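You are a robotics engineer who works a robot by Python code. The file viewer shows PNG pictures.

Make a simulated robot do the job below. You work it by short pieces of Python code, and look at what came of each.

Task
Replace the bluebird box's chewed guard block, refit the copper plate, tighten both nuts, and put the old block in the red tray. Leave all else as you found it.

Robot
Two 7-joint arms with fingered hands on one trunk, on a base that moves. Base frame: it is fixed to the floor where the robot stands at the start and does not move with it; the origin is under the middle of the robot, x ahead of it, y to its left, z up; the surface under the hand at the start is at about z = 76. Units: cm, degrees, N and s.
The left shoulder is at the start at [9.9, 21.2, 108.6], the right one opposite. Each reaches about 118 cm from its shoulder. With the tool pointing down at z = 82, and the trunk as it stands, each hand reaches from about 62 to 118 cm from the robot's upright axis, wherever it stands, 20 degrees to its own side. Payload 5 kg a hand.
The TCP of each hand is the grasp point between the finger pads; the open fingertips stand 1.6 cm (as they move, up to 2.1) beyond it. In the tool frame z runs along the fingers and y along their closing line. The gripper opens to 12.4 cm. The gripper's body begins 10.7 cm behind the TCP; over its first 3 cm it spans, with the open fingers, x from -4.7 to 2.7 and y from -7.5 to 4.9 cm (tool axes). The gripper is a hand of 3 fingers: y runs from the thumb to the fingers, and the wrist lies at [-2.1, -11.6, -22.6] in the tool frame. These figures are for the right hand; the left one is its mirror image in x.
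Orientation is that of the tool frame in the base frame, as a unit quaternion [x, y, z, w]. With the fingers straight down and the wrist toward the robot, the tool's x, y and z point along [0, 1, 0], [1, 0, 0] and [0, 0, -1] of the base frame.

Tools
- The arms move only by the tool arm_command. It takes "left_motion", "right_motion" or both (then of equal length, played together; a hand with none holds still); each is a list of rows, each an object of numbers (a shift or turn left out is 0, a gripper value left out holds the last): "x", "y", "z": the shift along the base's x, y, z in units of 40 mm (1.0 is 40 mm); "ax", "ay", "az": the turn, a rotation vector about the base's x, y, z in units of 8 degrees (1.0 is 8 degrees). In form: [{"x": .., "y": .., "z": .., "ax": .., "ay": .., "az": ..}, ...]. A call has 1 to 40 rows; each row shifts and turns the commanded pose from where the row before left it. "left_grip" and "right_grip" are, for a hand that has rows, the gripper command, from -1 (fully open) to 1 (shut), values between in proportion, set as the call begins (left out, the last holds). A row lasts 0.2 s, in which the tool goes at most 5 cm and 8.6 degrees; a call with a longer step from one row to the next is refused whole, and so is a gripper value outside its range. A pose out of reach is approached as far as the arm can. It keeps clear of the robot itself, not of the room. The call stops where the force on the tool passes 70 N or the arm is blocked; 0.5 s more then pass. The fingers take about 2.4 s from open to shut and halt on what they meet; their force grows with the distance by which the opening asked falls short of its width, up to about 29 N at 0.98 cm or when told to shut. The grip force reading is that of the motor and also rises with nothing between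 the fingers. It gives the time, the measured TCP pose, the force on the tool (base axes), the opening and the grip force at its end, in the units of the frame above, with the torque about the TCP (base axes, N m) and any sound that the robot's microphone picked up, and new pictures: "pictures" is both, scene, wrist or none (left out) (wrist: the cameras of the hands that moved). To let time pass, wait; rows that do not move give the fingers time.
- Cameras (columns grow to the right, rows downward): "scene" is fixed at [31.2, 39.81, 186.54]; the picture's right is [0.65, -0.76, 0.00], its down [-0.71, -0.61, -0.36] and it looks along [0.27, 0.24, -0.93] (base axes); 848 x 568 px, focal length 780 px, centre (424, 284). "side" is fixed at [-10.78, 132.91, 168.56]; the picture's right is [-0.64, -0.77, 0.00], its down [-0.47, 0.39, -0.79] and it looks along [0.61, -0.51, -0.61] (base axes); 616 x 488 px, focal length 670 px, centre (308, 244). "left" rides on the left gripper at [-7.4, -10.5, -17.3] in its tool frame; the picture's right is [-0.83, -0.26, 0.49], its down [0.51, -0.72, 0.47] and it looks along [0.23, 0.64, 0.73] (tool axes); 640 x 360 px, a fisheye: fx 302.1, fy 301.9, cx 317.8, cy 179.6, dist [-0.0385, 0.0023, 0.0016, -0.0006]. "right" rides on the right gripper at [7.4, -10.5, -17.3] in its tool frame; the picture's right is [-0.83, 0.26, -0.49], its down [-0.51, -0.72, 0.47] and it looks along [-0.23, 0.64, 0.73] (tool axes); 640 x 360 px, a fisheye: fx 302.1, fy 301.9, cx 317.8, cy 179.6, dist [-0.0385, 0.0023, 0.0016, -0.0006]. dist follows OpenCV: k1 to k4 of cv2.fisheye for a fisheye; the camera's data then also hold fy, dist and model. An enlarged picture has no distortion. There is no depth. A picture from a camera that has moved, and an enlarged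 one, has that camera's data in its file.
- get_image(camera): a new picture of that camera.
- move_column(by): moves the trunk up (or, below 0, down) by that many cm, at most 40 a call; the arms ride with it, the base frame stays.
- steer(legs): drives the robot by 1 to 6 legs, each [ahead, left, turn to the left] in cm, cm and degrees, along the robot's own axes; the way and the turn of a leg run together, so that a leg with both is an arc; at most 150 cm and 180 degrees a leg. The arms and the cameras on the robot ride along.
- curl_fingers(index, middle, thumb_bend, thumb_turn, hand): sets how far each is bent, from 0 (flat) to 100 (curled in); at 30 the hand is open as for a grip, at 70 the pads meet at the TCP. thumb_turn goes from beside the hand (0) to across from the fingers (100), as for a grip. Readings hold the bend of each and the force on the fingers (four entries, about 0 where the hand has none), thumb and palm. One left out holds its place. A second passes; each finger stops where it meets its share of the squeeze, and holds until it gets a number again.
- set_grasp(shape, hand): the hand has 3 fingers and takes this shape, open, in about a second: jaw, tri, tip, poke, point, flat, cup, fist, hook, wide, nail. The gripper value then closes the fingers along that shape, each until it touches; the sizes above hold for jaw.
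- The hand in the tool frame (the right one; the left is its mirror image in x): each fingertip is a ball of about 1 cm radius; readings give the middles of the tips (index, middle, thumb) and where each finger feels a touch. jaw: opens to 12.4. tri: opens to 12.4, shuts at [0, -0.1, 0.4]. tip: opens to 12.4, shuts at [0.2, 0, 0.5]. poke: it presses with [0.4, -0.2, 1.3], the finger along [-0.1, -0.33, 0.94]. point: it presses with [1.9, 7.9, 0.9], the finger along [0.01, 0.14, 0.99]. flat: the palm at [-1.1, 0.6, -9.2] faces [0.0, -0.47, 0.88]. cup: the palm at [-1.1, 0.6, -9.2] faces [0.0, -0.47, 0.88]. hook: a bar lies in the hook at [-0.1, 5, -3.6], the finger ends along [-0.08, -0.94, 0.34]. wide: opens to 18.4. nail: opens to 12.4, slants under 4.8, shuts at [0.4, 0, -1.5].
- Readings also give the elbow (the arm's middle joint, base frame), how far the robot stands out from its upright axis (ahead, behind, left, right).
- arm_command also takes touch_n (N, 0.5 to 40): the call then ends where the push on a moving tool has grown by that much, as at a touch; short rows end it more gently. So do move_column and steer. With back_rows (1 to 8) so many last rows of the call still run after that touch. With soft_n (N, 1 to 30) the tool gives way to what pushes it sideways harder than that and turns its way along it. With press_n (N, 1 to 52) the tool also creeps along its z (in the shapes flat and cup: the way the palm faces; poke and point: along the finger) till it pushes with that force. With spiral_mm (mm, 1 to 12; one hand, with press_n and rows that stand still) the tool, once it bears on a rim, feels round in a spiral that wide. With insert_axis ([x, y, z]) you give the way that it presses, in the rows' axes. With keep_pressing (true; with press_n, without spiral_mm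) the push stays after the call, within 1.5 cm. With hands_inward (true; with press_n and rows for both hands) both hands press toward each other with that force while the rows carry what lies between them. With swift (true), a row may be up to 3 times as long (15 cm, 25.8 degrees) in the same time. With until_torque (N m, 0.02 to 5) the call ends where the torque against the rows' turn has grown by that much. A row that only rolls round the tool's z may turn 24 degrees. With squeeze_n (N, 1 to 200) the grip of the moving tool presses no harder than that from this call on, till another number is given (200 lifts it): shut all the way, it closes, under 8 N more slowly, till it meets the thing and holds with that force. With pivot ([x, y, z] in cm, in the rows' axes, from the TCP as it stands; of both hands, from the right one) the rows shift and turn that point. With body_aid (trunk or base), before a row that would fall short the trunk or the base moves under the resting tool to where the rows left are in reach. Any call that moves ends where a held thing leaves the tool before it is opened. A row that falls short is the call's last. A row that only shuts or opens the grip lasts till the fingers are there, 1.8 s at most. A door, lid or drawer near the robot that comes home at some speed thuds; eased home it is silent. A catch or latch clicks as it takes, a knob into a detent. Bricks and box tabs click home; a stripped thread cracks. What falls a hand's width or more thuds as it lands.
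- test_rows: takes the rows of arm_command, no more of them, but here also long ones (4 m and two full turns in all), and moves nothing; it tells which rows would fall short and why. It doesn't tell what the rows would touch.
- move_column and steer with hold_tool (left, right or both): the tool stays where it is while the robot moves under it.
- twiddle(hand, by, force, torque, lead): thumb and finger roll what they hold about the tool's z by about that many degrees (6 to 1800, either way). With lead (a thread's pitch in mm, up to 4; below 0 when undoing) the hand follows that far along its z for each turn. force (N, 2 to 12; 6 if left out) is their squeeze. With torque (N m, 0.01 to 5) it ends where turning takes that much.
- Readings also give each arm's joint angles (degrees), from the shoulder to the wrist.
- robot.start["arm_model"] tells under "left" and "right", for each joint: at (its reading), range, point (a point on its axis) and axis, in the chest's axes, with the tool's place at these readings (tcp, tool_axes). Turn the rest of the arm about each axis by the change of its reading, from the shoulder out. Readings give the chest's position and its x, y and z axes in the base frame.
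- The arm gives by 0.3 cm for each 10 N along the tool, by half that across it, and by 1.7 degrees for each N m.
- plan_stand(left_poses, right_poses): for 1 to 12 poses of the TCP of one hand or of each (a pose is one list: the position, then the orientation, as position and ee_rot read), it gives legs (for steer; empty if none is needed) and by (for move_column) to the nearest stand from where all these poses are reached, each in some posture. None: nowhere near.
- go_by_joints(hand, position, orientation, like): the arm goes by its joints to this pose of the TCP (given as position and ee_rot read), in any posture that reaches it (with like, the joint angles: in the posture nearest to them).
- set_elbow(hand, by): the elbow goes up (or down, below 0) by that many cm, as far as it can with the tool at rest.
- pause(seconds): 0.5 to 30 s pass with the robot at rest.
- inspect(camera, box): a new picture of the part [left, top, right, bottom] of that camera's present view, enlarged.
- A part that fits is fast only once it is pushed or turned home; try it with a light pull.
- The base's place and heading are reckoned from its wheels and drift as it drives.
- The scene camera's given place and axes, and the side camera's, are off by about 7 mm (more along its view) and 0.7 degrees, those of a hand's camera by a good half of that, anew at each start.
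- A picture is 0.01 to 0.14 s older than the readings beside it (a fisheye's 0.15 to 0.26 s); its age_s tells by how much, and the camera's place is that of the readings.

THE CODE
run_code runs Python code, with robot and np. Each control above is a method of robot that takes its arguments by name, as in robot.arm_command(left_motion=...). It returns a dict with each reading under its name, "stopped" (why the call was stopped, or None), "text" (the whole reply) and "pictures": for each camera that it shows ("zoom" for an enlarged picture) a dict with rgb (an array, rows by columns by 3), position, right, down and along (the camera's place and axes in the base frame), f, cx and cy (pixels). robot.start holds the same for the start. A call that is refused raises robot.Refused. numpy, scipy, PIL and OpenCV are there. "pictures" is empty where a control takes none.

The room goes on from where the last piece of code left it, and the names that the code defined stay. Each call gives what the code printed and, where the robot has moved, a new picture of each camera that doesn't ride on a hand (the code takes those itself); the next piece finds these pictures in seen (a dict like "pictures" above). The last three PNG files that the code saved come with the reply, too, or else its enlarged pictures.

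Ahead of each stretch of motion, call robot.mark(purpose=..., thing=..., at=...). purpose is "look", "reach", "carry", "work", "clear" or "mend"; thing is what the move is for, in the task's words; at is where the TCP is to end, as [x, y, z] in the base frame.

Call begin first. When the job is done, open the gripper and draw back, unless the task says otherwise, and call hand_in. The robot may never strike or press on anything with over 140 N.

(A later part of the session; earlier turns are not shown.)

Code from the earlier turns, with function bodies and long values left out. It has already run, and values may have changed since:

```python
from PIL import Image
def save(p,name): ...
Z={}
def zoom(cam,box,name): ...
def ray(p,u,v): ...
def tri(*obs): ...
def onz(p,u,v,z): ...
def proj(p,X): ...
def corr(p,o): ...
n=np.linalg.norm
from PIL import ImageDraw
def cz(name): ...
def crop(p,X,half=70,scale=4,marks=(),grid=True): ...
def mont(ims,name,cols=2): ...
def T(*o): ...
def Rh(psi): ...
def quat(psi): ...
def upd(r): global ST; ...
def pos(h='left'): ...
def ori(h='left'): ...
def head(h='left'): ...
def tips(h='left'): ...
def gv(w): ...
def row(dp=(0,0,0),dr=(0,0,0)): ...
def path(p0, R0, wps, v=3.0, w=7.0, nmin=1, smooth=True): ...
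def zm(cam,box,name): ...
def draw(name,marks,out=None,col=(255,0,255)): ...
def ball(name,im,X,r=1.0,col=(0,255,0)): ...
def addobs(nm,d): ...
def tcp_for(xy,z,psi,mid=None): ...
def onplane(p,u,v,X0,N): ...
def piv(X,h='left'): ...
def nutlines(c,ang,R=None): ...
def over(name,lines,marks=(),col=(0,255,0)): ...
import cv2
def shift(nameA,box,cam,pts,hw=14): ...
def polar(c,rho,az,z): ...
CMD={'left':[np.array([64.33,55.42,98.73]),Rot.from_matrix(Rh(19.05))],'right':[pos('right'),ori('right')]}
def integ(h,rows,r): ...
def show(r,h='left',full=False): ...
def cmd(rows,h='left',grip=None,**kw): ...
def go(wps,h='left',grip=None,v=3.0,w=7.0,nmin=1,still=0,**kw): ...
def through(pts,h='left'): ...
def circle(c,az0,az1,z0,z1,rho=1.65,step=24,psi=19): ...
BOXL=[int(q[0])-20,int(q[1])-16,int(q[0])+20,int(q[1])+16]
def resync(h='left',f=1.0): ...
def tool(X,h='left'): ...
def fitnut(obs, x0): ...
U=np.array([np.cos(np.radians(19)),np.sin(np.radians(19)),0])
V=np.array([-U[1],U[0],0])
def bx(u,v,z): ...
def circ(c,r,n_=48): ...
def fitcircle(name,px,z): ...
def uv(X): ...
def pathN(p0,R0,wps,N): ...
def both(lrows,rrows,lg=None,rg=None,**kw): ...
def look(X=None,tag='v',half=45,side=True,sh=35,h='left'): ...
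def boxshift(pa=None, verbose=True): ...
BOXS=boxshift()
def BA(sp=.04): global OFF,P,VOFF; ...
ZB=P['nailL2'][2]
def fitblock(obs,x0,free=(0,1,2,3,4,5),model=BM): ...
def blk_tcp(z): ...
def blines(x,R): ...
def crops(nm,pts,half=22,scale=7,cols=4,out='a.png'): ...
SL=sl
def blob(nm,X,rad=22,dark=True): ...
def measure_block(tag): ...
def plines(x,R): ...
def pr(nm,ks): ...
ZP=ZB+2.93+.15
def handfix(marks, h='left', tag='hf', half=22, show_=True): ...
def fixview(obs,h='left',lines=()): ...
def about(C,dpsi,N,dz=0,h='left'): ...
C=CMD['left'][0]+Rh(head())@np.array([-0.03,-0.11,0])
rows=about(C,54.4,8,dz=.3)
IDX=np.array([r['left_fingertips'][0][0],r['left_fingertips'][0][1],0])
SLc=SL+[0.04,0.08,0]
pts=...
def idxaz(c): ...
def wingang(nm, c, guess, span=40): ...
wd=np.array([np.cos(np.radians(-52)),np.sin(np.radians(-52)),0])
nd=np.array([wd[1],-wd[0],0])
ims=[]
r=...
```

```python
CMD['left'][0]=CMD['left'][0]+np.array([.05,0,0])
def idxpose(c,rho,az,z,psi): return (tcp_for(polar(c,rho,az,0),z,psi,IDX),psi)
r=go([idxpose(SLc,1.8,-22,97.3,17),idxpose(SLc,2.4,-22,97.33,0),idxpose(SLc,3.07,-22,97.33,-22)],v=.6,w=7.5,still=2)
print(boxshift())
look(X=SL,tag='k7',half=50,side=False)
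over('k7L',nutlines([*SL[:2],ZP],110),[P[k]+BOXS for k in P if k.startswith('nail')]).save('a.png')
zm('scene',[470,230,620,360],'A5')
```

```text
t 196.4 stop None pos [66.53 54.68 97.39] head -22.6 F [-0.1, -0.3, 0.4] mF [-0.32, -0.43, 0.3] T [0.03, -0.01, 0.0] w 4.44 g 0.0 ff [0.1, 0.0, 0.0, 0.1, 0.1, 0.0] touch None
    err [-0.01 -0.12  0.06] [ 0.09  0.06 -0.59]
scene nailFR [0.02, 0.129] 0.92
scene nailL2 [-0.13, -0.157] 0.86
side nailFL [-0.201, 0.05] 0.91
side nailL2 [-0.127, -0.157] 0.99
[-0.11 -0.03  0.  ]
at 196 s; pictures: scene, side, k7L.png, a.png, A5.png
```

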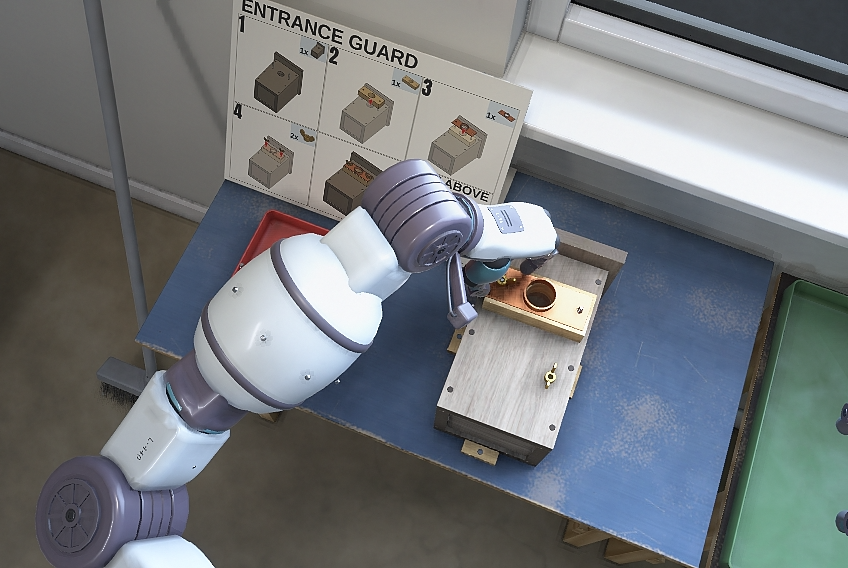

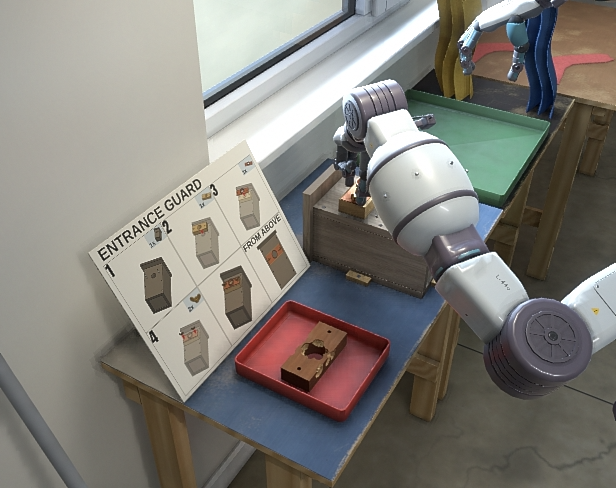

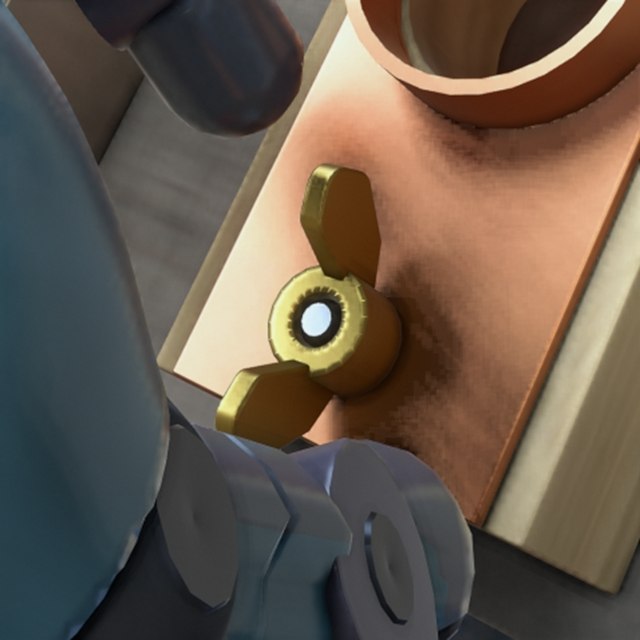

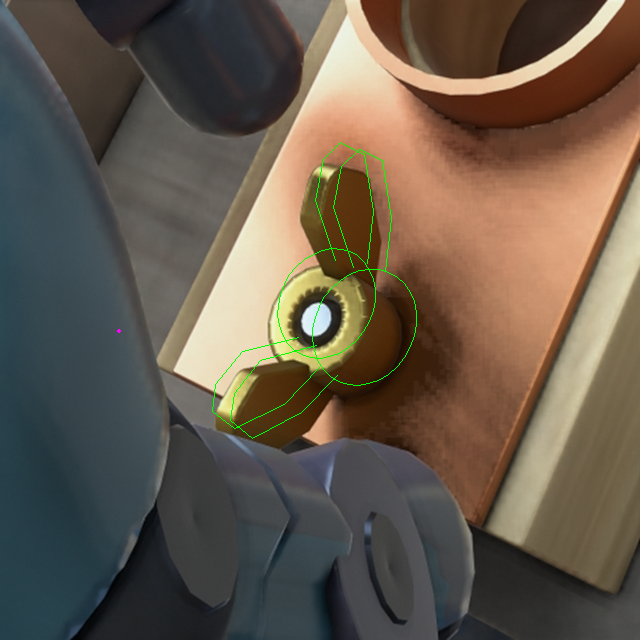

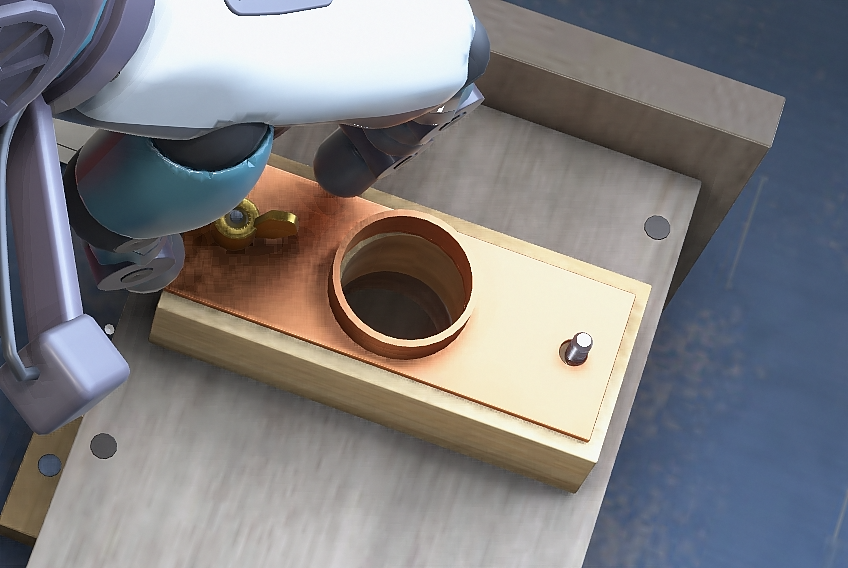

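```python
th=tool(onz(cz('k7L'),316,319,96.05));print(th,onz(cz('k7L'),316,319,96.05),onz(cz('A5'),236,217,96.05))
FM=np.array([-0.08,-0.08,0])
d=Rh(head())@np.array([th[0]-FM[0],th[1]-FM[1],0])
r=cmd([row(dp=d/2+[0,0,-.06])]*2+[row()]*5,grip=gv(1.3),squeeze_n=200)
print(r['left_fingertips'])
C=CMD['left'][0]+Rh(head())@FM
def report(r,C):
    # torque about the stud from the touch points and wrist readings
    F=np.array(r.get('left_mean force') or r['left_wrist_force']);Tz=r['left_torque'][2]
    print('   Tz',Tz,'F',F,'tips',r['left_fingertips'][0],r['left_fingertips'][2])
for k in range(3):
    r=cmd(about(C,-10,2)+[row()]*2,until_torque=.3);report(r,C)
look(X=SL,tag='k8',half=50,side=False)
```

```text
[ 0.16 -0.16  1.34] [66.44 54.89 96.05] [66.4  54.74 96.05]
t 198.4 stop None pos [66.59 54.87 97.19] head -22.3 F [0.8, -1.0, -0.2] mF [0.09, 0.26, 0.22] T [0.0, -0.01, 0.11] w 1.3 g 3.7 ff [4.2, 0.0, 0.0, 0.1, 3.9, 0.1] touch [[-0.84, 0.76, 0.53], None, [0.55, -1.02, 0.3]]
    err [ 0.03 -0.18 -0.02] [ 0.1   0.06 -0.27]
[[-0.26, 1.34, 0.48], [1.14, -0.59, -6.84], [-0.14, -1.55, 0.26]]
t 199.7 stop None pos [66.61 55.   97.24] head -31.9 F [0.4, 0.7, 1.3] mF [0.57, 0.36, 1.17] T [0.01, 0.01, 0.13] w 1.16 g 0.5 ff [4.0, 0.0, 0.0, 0.1, 3.5, 0.1] touch [[-0.78, 1.2, 0.58], None, [0.51, -1.27, 0.39]]
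    err [ 0.04 -0.03  0.03] [ 0.07 -0.36  0.05]
   Tz 0.13 F [0.57 0.36 1.17] tips [-0.23, 1.61, 0.65] [-0.22, -1.75, 0.35]
t 201.0 stop None pos [66.51 54.84 97.3 ] head -42.1 F [0.3, -0.5, 1.4] mF [1.41, 0.14, 1.49] T [0.03, 0.01, 0.15] w 1.43 g 4.6 ff [6.6, 0.0, 0.0, 0.0, 6.2, 0.1] touch [[-0.91, 1.04, 0.41], None, [0.51, -1.29, 0.39]]
    err [-0.06 -0.17  0.09] [ 0.1   0.05 -0.1 ]
   Tz 0.15 F [1.41 0.14 1.49] tips [-0.32, 1.51, 0.54] [-0.28, -1.85, 0.23]
t 202.3 stop None pos [66.49 54.84 97.32] head -52.2 F [0.3, -0.9, 0.0] mF [-0.14, -0.98, 0.39] T [-0.04, 0.0, 0.17] w 1.49 g 4.8 ff [5.7, 0.1, 0.0, 0.0, 5.3, 0.0] touch [[-0.91, 1.2, 0.55], None, [0.53, -1.34, 0.26]]
    err [-0.08 -0.15  0.11] [ 0.22 -0.29 -0.19]
   Tz 0.17 F [-0.14 -0.98  0.39] tips [-0.21, 1.67, 0.59] [-0.29, -1.79, 0.25]
at 202 s; pictures: scene, side, k8L.png
```

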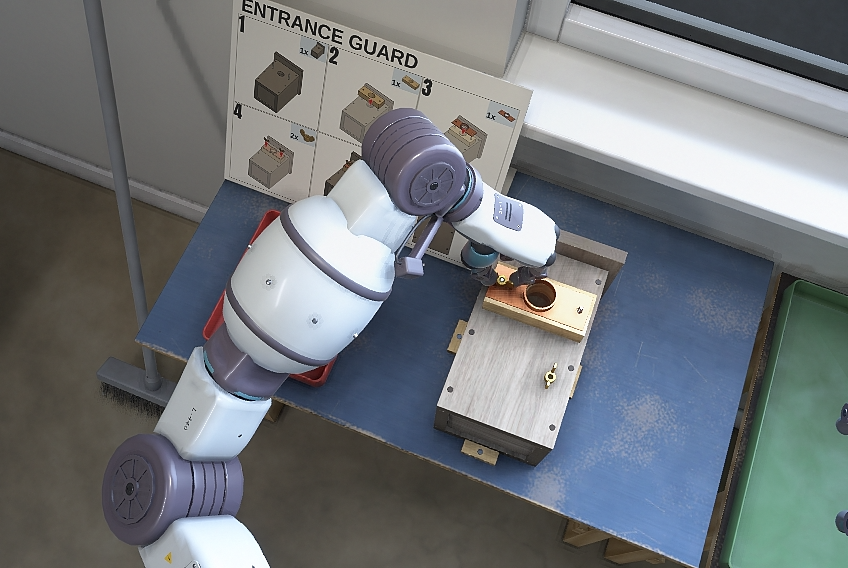

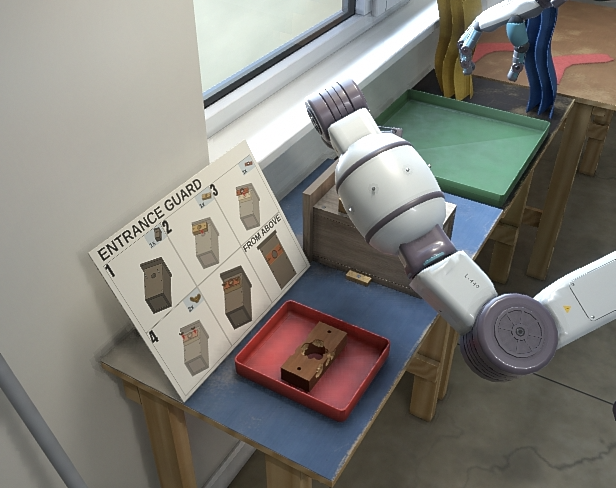

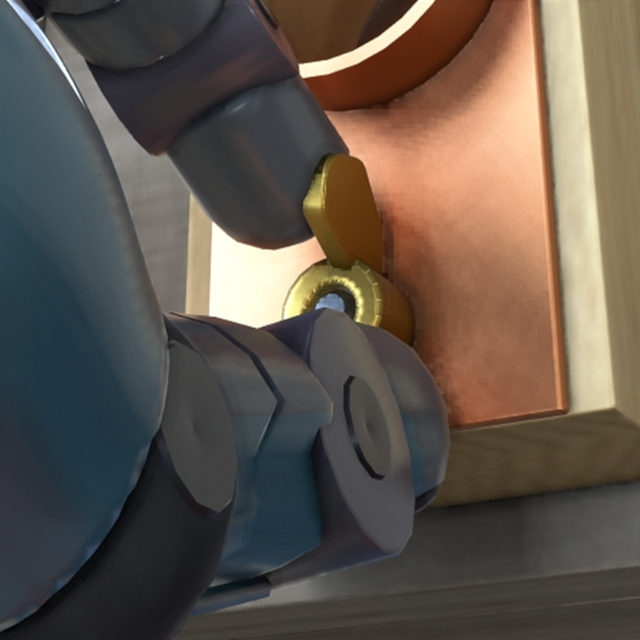

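```python
for k in range(3):
    r=cmd(about(C,-14,3)+[row()]*2,until_torque=.15);report(r,C)
    if r['stopped'] or r['left_torque'][2]>.26: break
look(X=SL,tag='k9',half=50,side=False)
zm('scene',[480,255,540,300],'A6')
```

```text
t 203.8 stop None pos [66.55 54.85 97.31] head -66.1 F [3.0, 1.7, 1.7] mF [1.73, 1.08, 1.91] T [0.0, -0.01, 0.24] w 1.61 g 7.3 ff [8.0, 0.0, 0.0, 0.1, 5.9, 0.0] touch [[-0.83, 1.39, 0.48], None, [0.42, -1.5, 0.33]]
    err [-0.01 -0.11  0.1 ] [ 0.47 -0.02 -0.1 ]
   Tz 0.24 F [1.73 1.08 1.91] tips [-0.2, 1.81, 0.45] [-0.48, -1.98, 0.28]
t 205.3 stop None pos [66.67 54.89 97.27] head -79.9 F [5.4, 1.7, 2.7] mF [5.12, 1.82, 2.84] T [0.0, -0.09, 0.35] w 1.43 g 7.0 ff [13.3, 0.1, 0.0, 0.0, 9.0, 0.0] touch [[-0.78, 1.51, 0.58], None, [0.12, -1.44, 0.29]]
    err [ 0.12 -0.05  0.06] [0.11 0.01 0.1 ]
   Tz 0.35 F [5.12 1.82 2.84] tips [-0.19, 1.66, 0.63] [-0.57, -1.78, 0.23]
at 205 s; pictures: scene, side, k9L.png, A6.png
```

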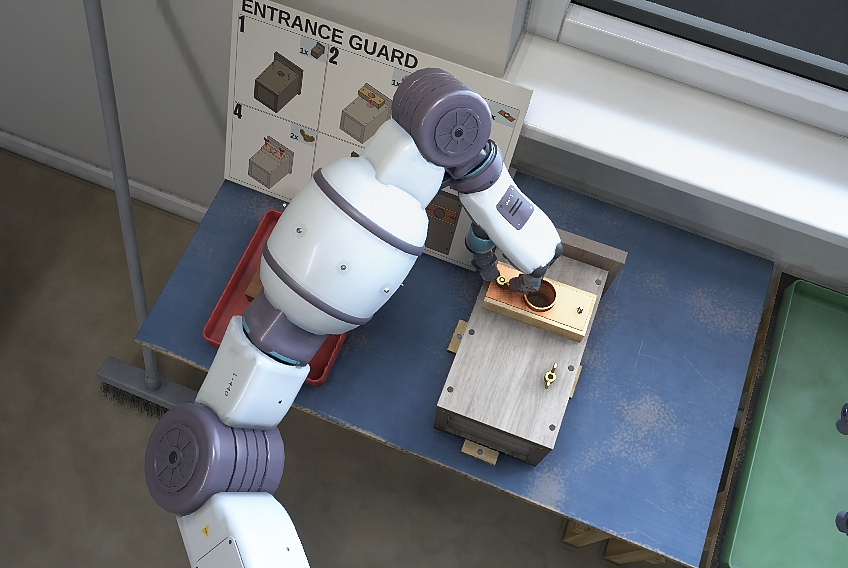

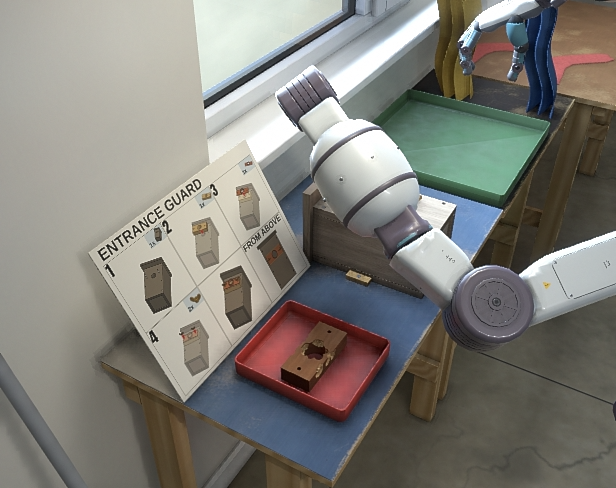

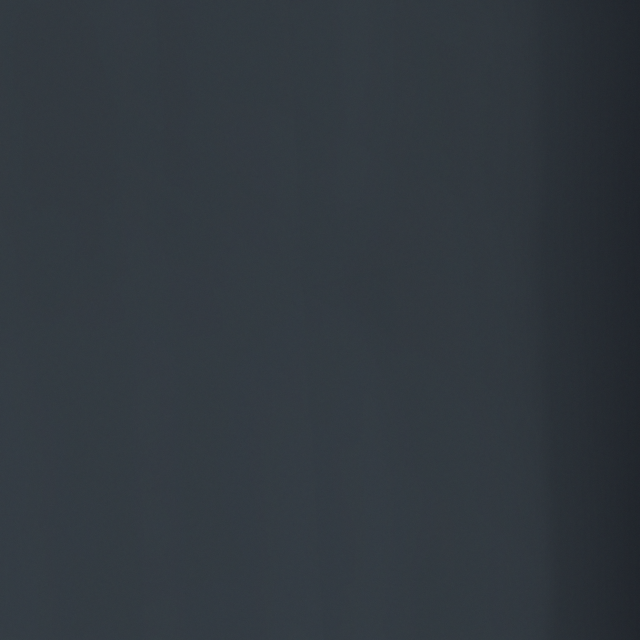

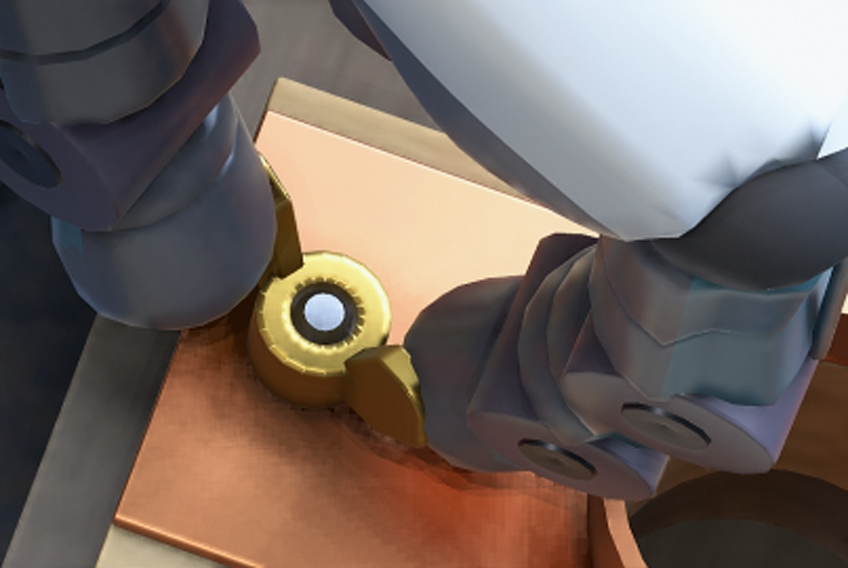

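```python
p=cz('A6');a=onz(p,272,172,ZP+2.0);b=onz(p,402,365,ZP+2.0);print('wing',np.degrees(np.arctan2(*(a-b)[1::-1])),n(a-b),onz(p,324,312,96.05))
zm('scene',[510,345,590,405],'A7');p=cz('A7')
robot.mark(purpose='clear',thing='left wing nut',at=list(pos()+[0,0,2.5]))
r=cmd(about(C,16,3)+[row(dp=(0,0,.6),dr=(0,0,3)),row(dp=(0,0,1.0),dr=(0,0,5)),row(dp=(0,0,.9),dr=(0,0,7))])
zm('scene',[480,255,540,300],'A8')
save(Z['A7'],'A7.png')
```

```text
wing 71.26062832752469 2.3662674064082796 [66.4  54.73 96.05]
t 207.1 stop stopped in row 6 (left hand): the held thing left the tool; the commanded pose is now the measured one pos [66.62 54.97 98.88] head -54.4 F [-0.3, 0.6, 0.2] mF None T [-0.02, 0.01, 0.02] w 1.18 g 0.1 ff [0.1, 0.0, 0.0, 0.0, 0.1, 0.0] touch None
    ['stopped in row 6 (left hand): the held thing left the tool; the commanded pose is now the measured one']
at 207 s; pictures: scene, side, A8.png, A7.png
```

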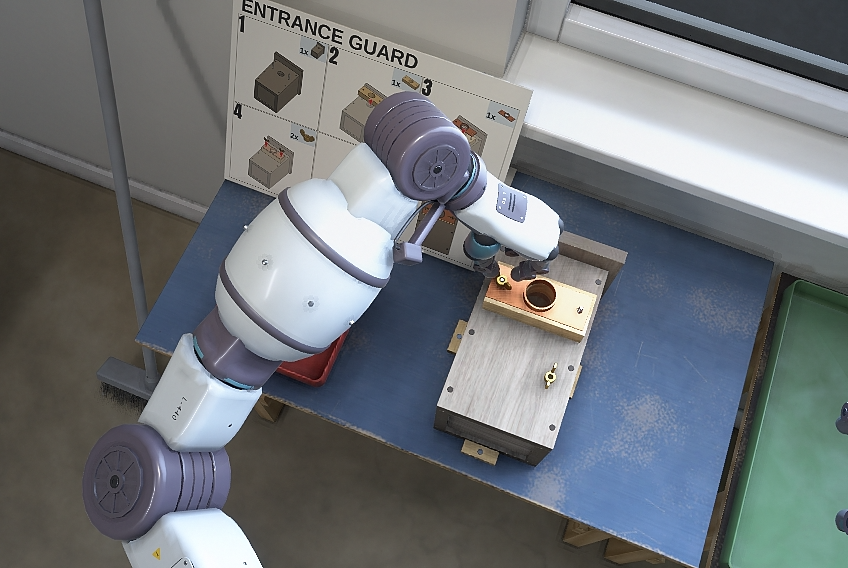

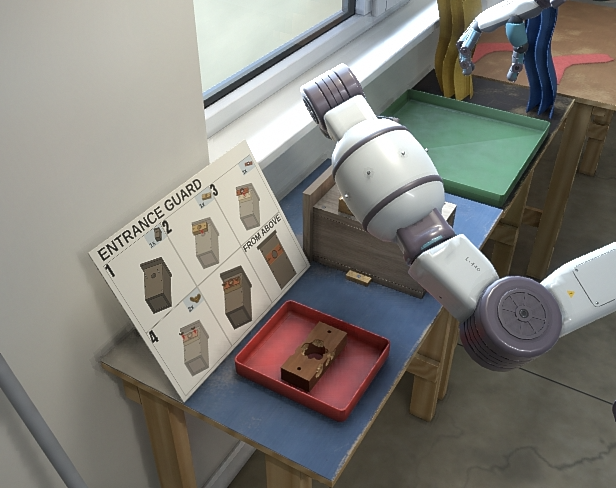

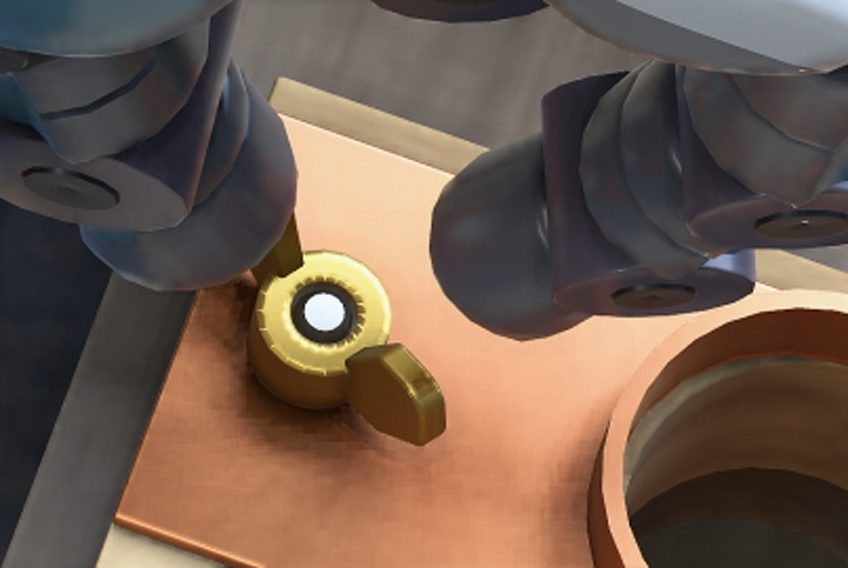

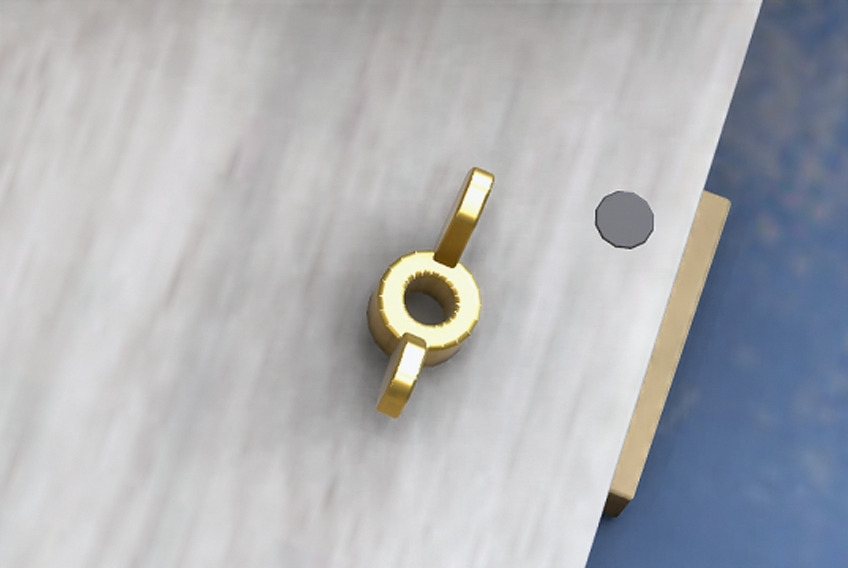

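```python
p=cz('A7');NR_=onz(p,432,299,ZB+.9);d=onz(p,482,178,ZB+2)-onz(p,403,385,ZB+2);aR=np.degrees(np.arctan2(d[1],d[0]));print(NR_,aR)
t=tcp_for(NR_,93.87,aR,np.array([-0.08,-.05,0]))
robot.mark(purpose='reach',thing='right wing nut',at=list(t))
c=CMD['left'][0]
r=go([(c+[0,0,1.2],-50),(t+[1,2,6],aR-5),(t+[0,0,3],aR),(t+[0,0,.4],aR)],v=2.2,w=7.5,grip=gv(4.5),still=3)
print(r['left_fingertips'])
look(X=NR_+[0,0,.3],tag='j1',half=50,sh=20)
over('j1L',nutlines([*NR_[:2],ZB],aR)).save('j1L.png')
im=over('j1D',nutlines([*NR_[:2],ZB],aR))
for t_ in tips(): ball('j1D',im,t_)
im.save('j1D.png')
print(tool([*NR_[:2],ZB]))
```

```text
[61.51 42.66 92.91] 17.392619695339064
t 210.4 stop None pos [61.46 42.58 94.59] head 17.2 F [-0.6, 0.0, 0.8] mF [0.2, 0.42, -0.21] T [0.0, 0.02, -0.01] w 4.41 g 0.1 ff [0.0, 0.0, 0.0, 0.1, 0.1, 0.1] touch None
    err [-0.07 -0.18  0.32] [ 0.09 -0.07 -0.15]
[[-0.17, 3.17, 0.5], [1.26, -0.39, -5.69], [-0.02, -3.25, 0.26]]
[0.06 0.07 2.58]
at 210 s; pictures: scene, side, j1L.png, j1D.png
```

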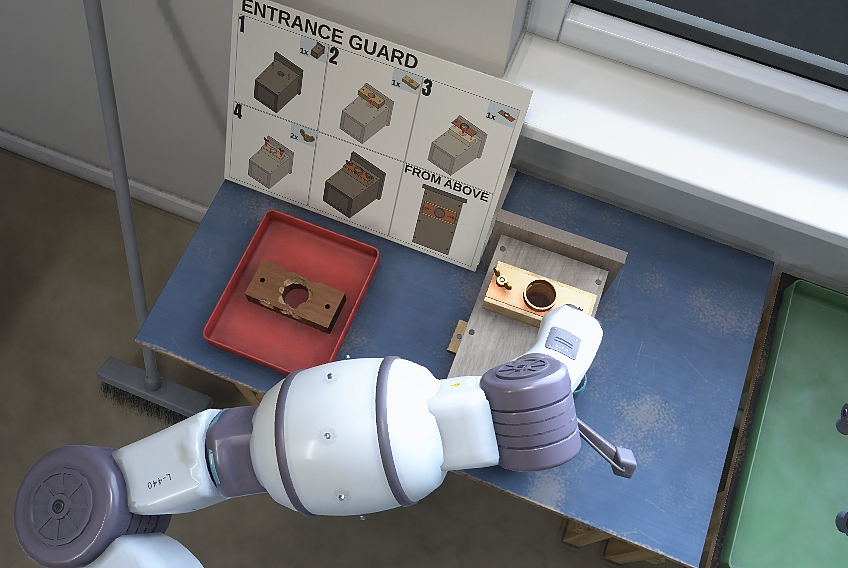

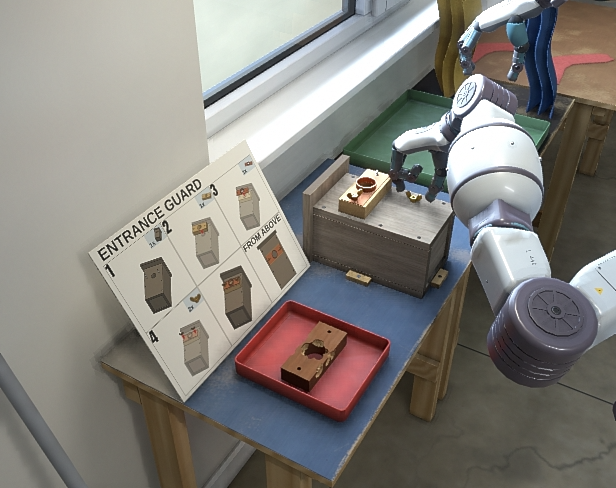

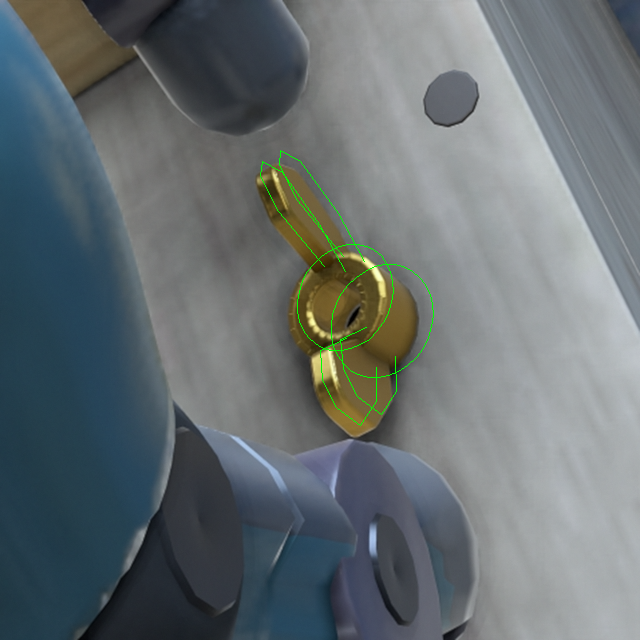

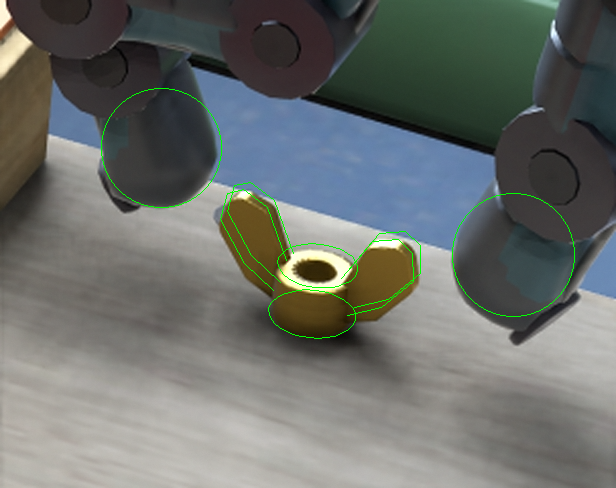

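```python
th=tool(onz(cz('j1L'),337,304,ZB+.9));print(th)
d=Rh(head())@np.array([th[0]+.08,th[1]+.05,0])+[0,0,93.85-pos()[2]]
r=cmd([row(dp=d/3)]*3+[row()]*2)
look(X=NR_+[0,0,.3],tag='j2',half=50,sh=20)
over('j2L',nutlines(tcp_for(pos(),ZB,head(),np.array([.08,.05,0])),head())).save('j2L.png')
```

```text
[0.21 0.07 1.68]
t 211.5 stop None pos [61.49 42.83 93.73] head 17.2 F [1.3, -0.8, 0.3] mF [-0.01, 0.04, 0.29] T [0.01, 0.02, 0.02] w 4.41 g 0.1 ff [0.1, 0.0, 0.0, 0.0, 0.0, 0.0] touch None
    err [-0.07 -0.24  0.2 ] [ 0.07  0.09 -0.15]
at 212 s; pictures: scene, side, j2D.png, j2L.png
```

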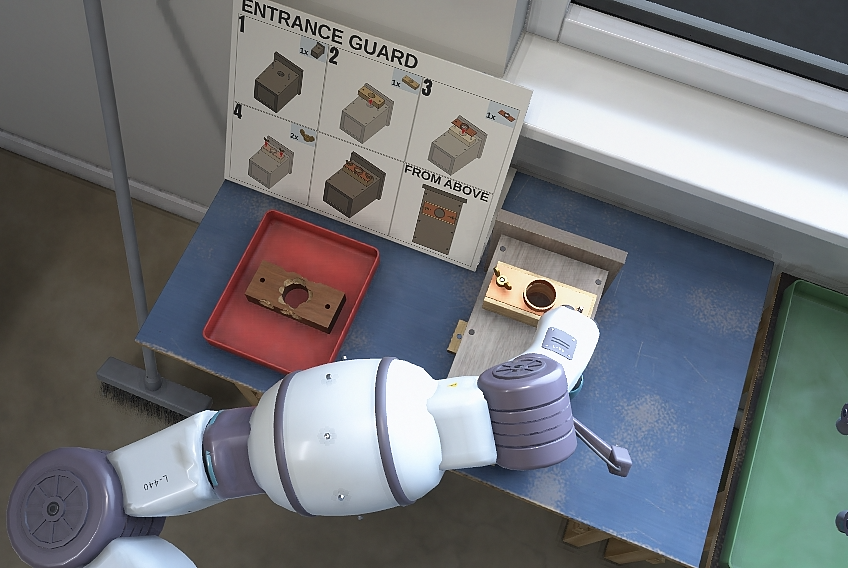

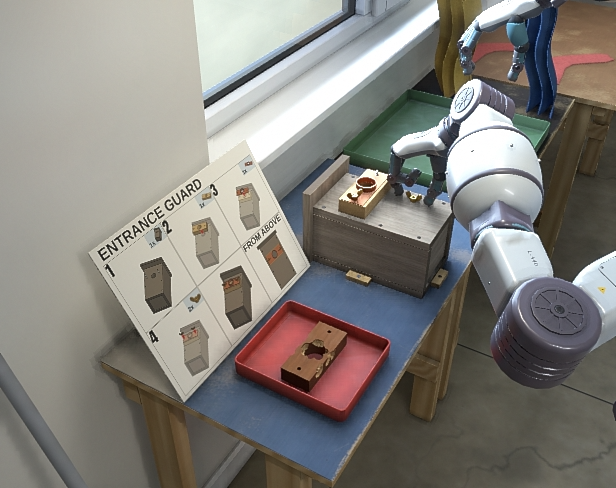

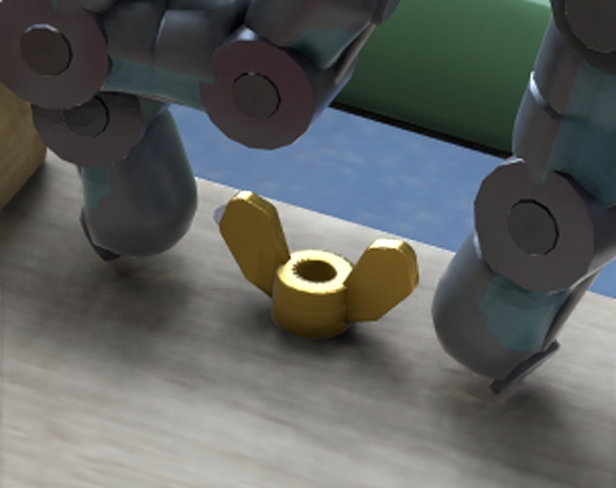

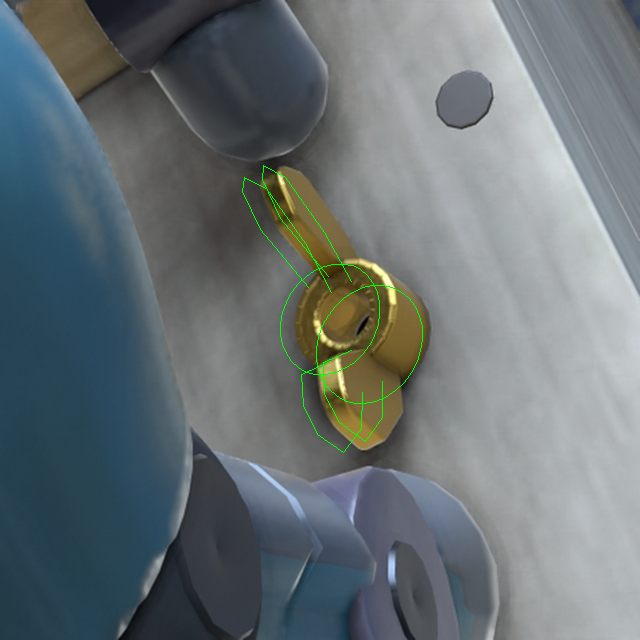

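```python
r=cmd([row(dp=-.07*V+[0,0,.03])]+[row()]*2,grip=1,squeeze_n=7)
print(r['left_fingertips'])
look(X=NR_+[0,0,.3],tag='j3',half=50,sh=20)
```

```text
t 213.0 stop None pos [61.49 42.84 93.77] head 17.2 F [-0.4, 0.4, 0.2] mF [-0.16, 0.13, 0.2] T [0.02, 0.03, -0.05] w 3.01 g 6.8 ff [5.8, 0.0, 0.1, 0.1, 5.7, 0.0] touch [[-0.25, 1.73, 0.47], None, [0.02, -1.75, 0.47]]
    err [-0.1  -0.16  0.21] [ 0.09 -0.07 -0.15]
[[-0.21, 2.52, 0.55], [1.26, -0.36, -6.44], [-0.05, -2.73, 0.42]]
at 213 s; pictures: scene, side, j3L.png, j3D.png
```

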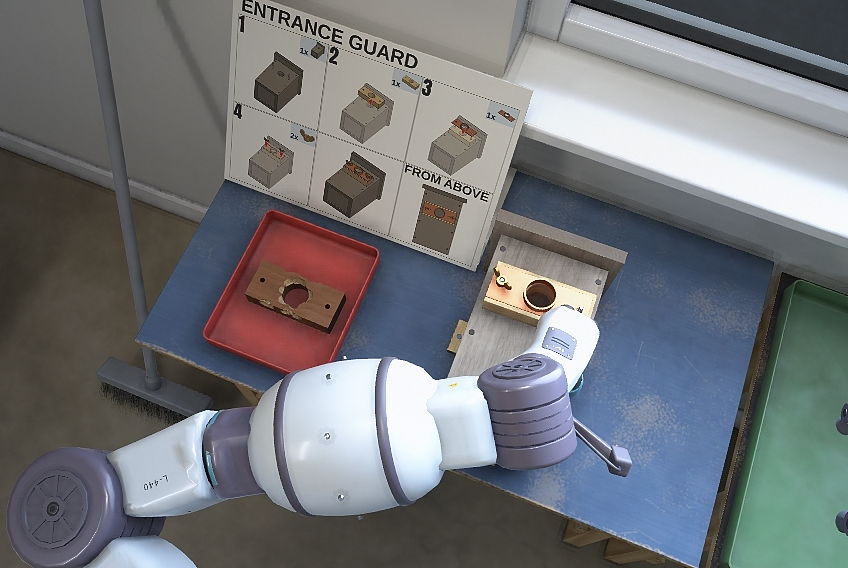

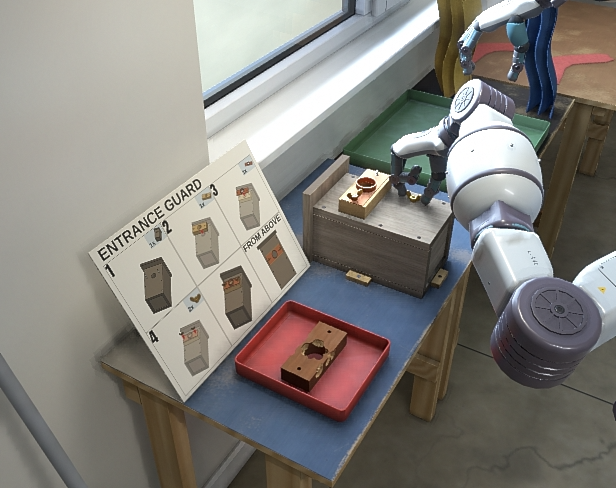

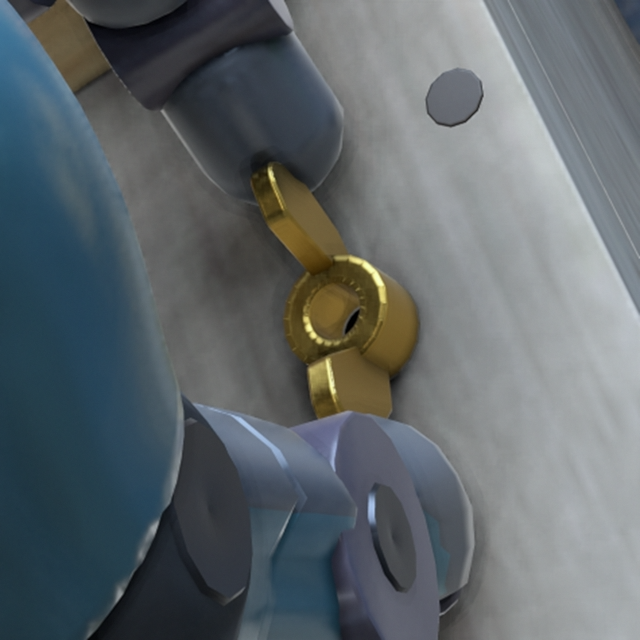

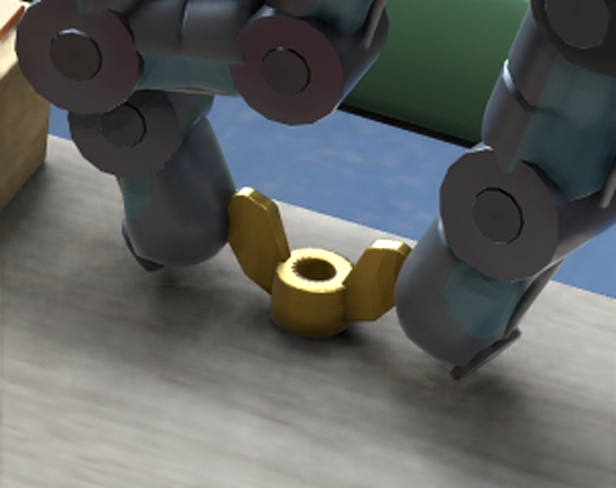

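```python
zm('side',[320,150,420,230],'C3')
SR=onz(cz('A5'),584,340,96.05);print(SR,proj(cz('C3'),SR))
crops('C3',[tuple(proj(cz('C3'),SR))],out='b.png',cols=1)
CMD['left'][0]=CMD['left'][0]+np.array([-.07,-.18,.2])
NT=np.array([-0.1,-0.03,1.8])
hov=tcp_for(SR,96.05+.45+1.8,19,NT*[1,1,0])
robot.mark(purpose='carry',thing='right wing nut',at=list(hov-[0,0,1.0]))
c=CMD['left'][0]
r=go([(c+[0,0,3.5],17.5),(c+[1,.3,5.5],18),(hov+[-.6,-.2,1],19),(hov,19)],v=2.0,still=3)
print(r['left_fingertips'])
look(X=SR+[0,0,.8],tag='j4',half=60,sh=20)
nb=pos()+ori().apply(NT)
over('j4L',[],[SR]).save('a.png')
```

```text
[69.96 44.98 96.05] [351.19 127.77]
t 215.4 stop None pos [70.   45.15 98.33] head 19.0 F [1.4, 0.6, -1.3] mF [0.54, 0.02, -0.18] T [-0.01, 0.0, 0.03] w 3.07 g 6.8 ff [6.3, 0.0, 0.0, 0.1, 6.3, 0.0] touch [[-0.16, 1.7, 0.43], None, [0.03, -1.81, 0.49]]
    err [0.05 0.07 0.03] [ 0.35 -0.11 -0.04]
[[-0.15, 2.37, 0.52], [1.2, -0.27, -7.07], [-0.05, -2.73, 0.42]]
at 215 s; pictures: scene, side, j4L.png, j4D.png, a.png
```

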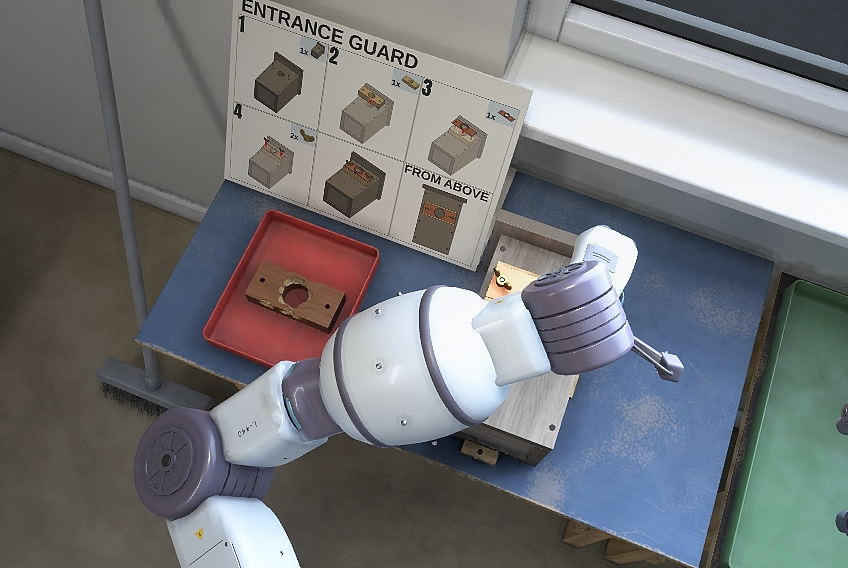

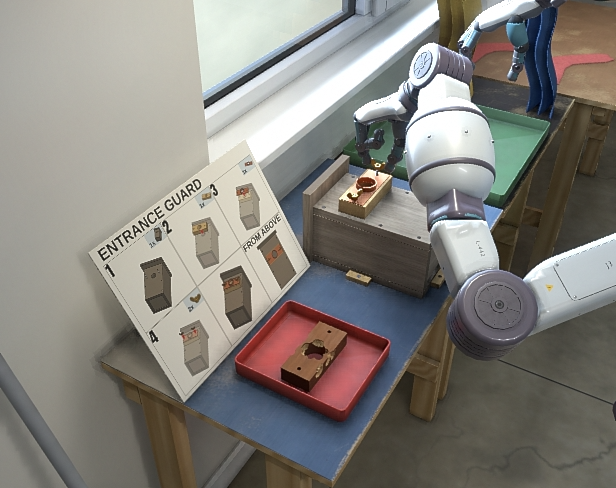

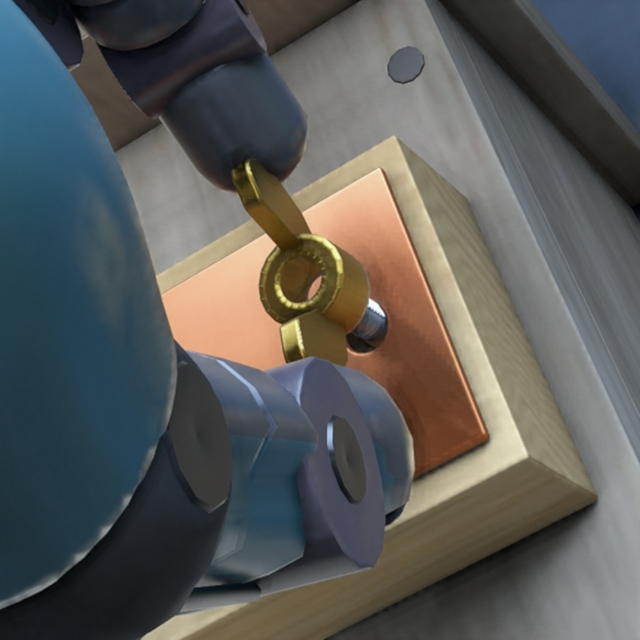

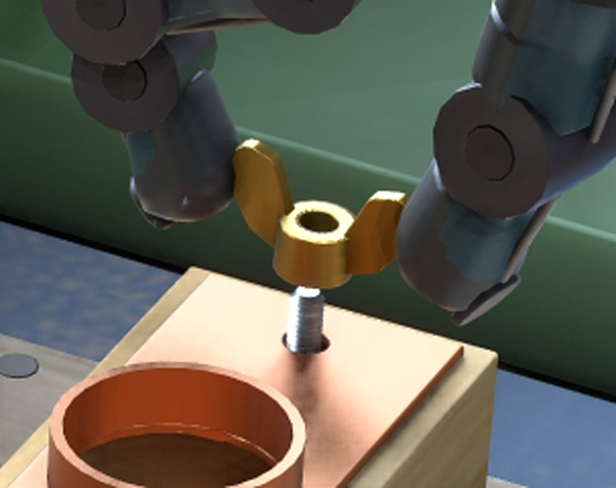

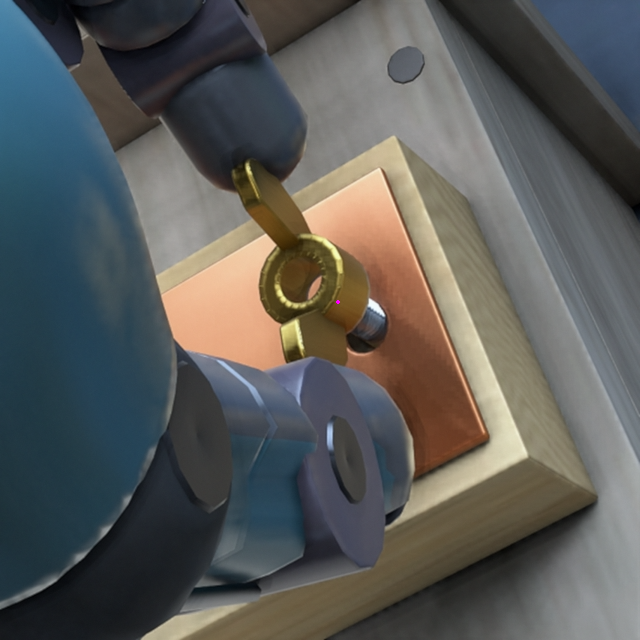

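```python
crops('j4L',[(300,276),(368,325),(406,65)],half=50,scale=4,out='b.png',cols=3)
crops('j4D',[(314,240),(306,315),(18,365)],half=50,scale=4,out='c.png',cols=3)
```

```text
at 215 s; pictures: b.png, c.png
```

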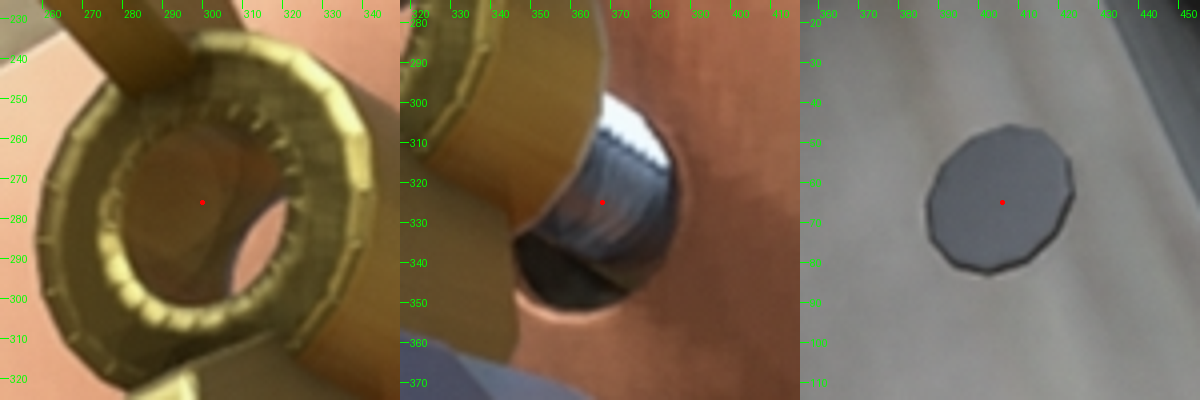

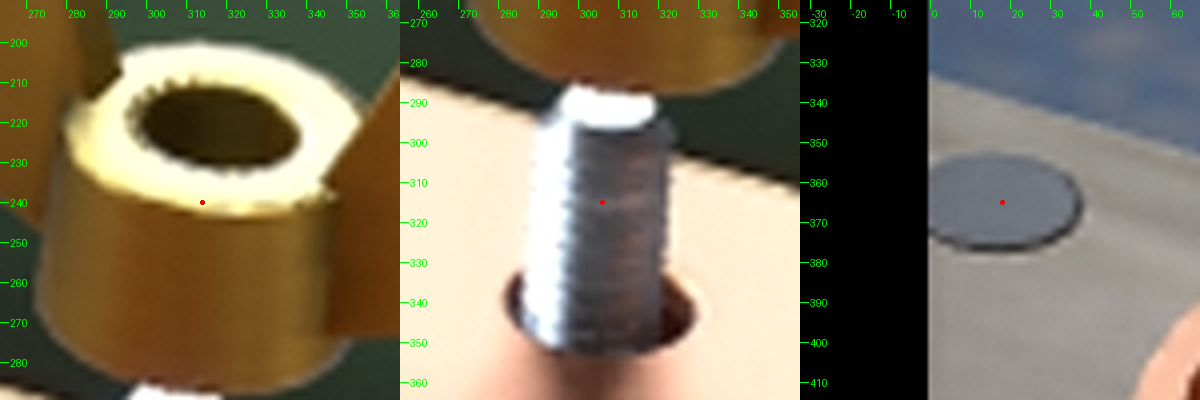

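```python
srs=onz(cz('j4D'),307.5,290.5,96.05);nfr=onz(cz('j4D'),16.5,365,ZB);nfr2=onz(cz('A5'),657,227.5,ZB);print(srs,SR,nfr,nfr2)
SR=(srs+SR)/2 if n(srs-SR)<.08 else srs
o=fixview([('j4L',(nfr+nfr2)/2,405.5,64.5)],lines=[('j4L',SR-[0,0,.6],(357,315),(375,324))])
pk=corr(Z['j4L'],OFF['left']+o)
top,e=tri((pk,300,278),(cz('j4D'),317,221.5));print(top,e)
d=top-SR;print('top-stud u,v,z',d@U,d@V,d[2],'base in side if upright',proj(cz('j4D'),top-[0,0,.88]))
im=Image.fromarray(Z['j4L']['rgb']);dr=ImageDraw.Draw(im)
for L in(circ(top,.64),circ(top-[0,0,.88],.66),circ(SR-[0,0,.95],.3)): dr.line([tuple(proj(pk,x_)) for x_ in L],fill=(0,255,0))
im2=over('j4D',[circ(top,.64),circ(top-[0,0,.88],.66)],[SR])
mont([im.crop((220,200,420,380)).resize((720,648)),im2.crop((220,170,420,370)).resize((660,660))],'a.png')
```

```text
[70.01 44.96 96.05] [69.96 44.98 96.05] [76.07 45.73 92.01] [76.04 45.72 92.01]
view fix [ 0.   -0.03  0.05 -0.04 -0.08 -0.02] [-0.37  0.67 -0.89]
[69.93 44.92 97.4 ] [0.02, 0.02]
top-stud u,v,z -0.06494035012722175 -0.03598103441929674 1.34743125131601 base in side if upright [314.46 267.5 ]
at 215 s; pictures: a.png
```

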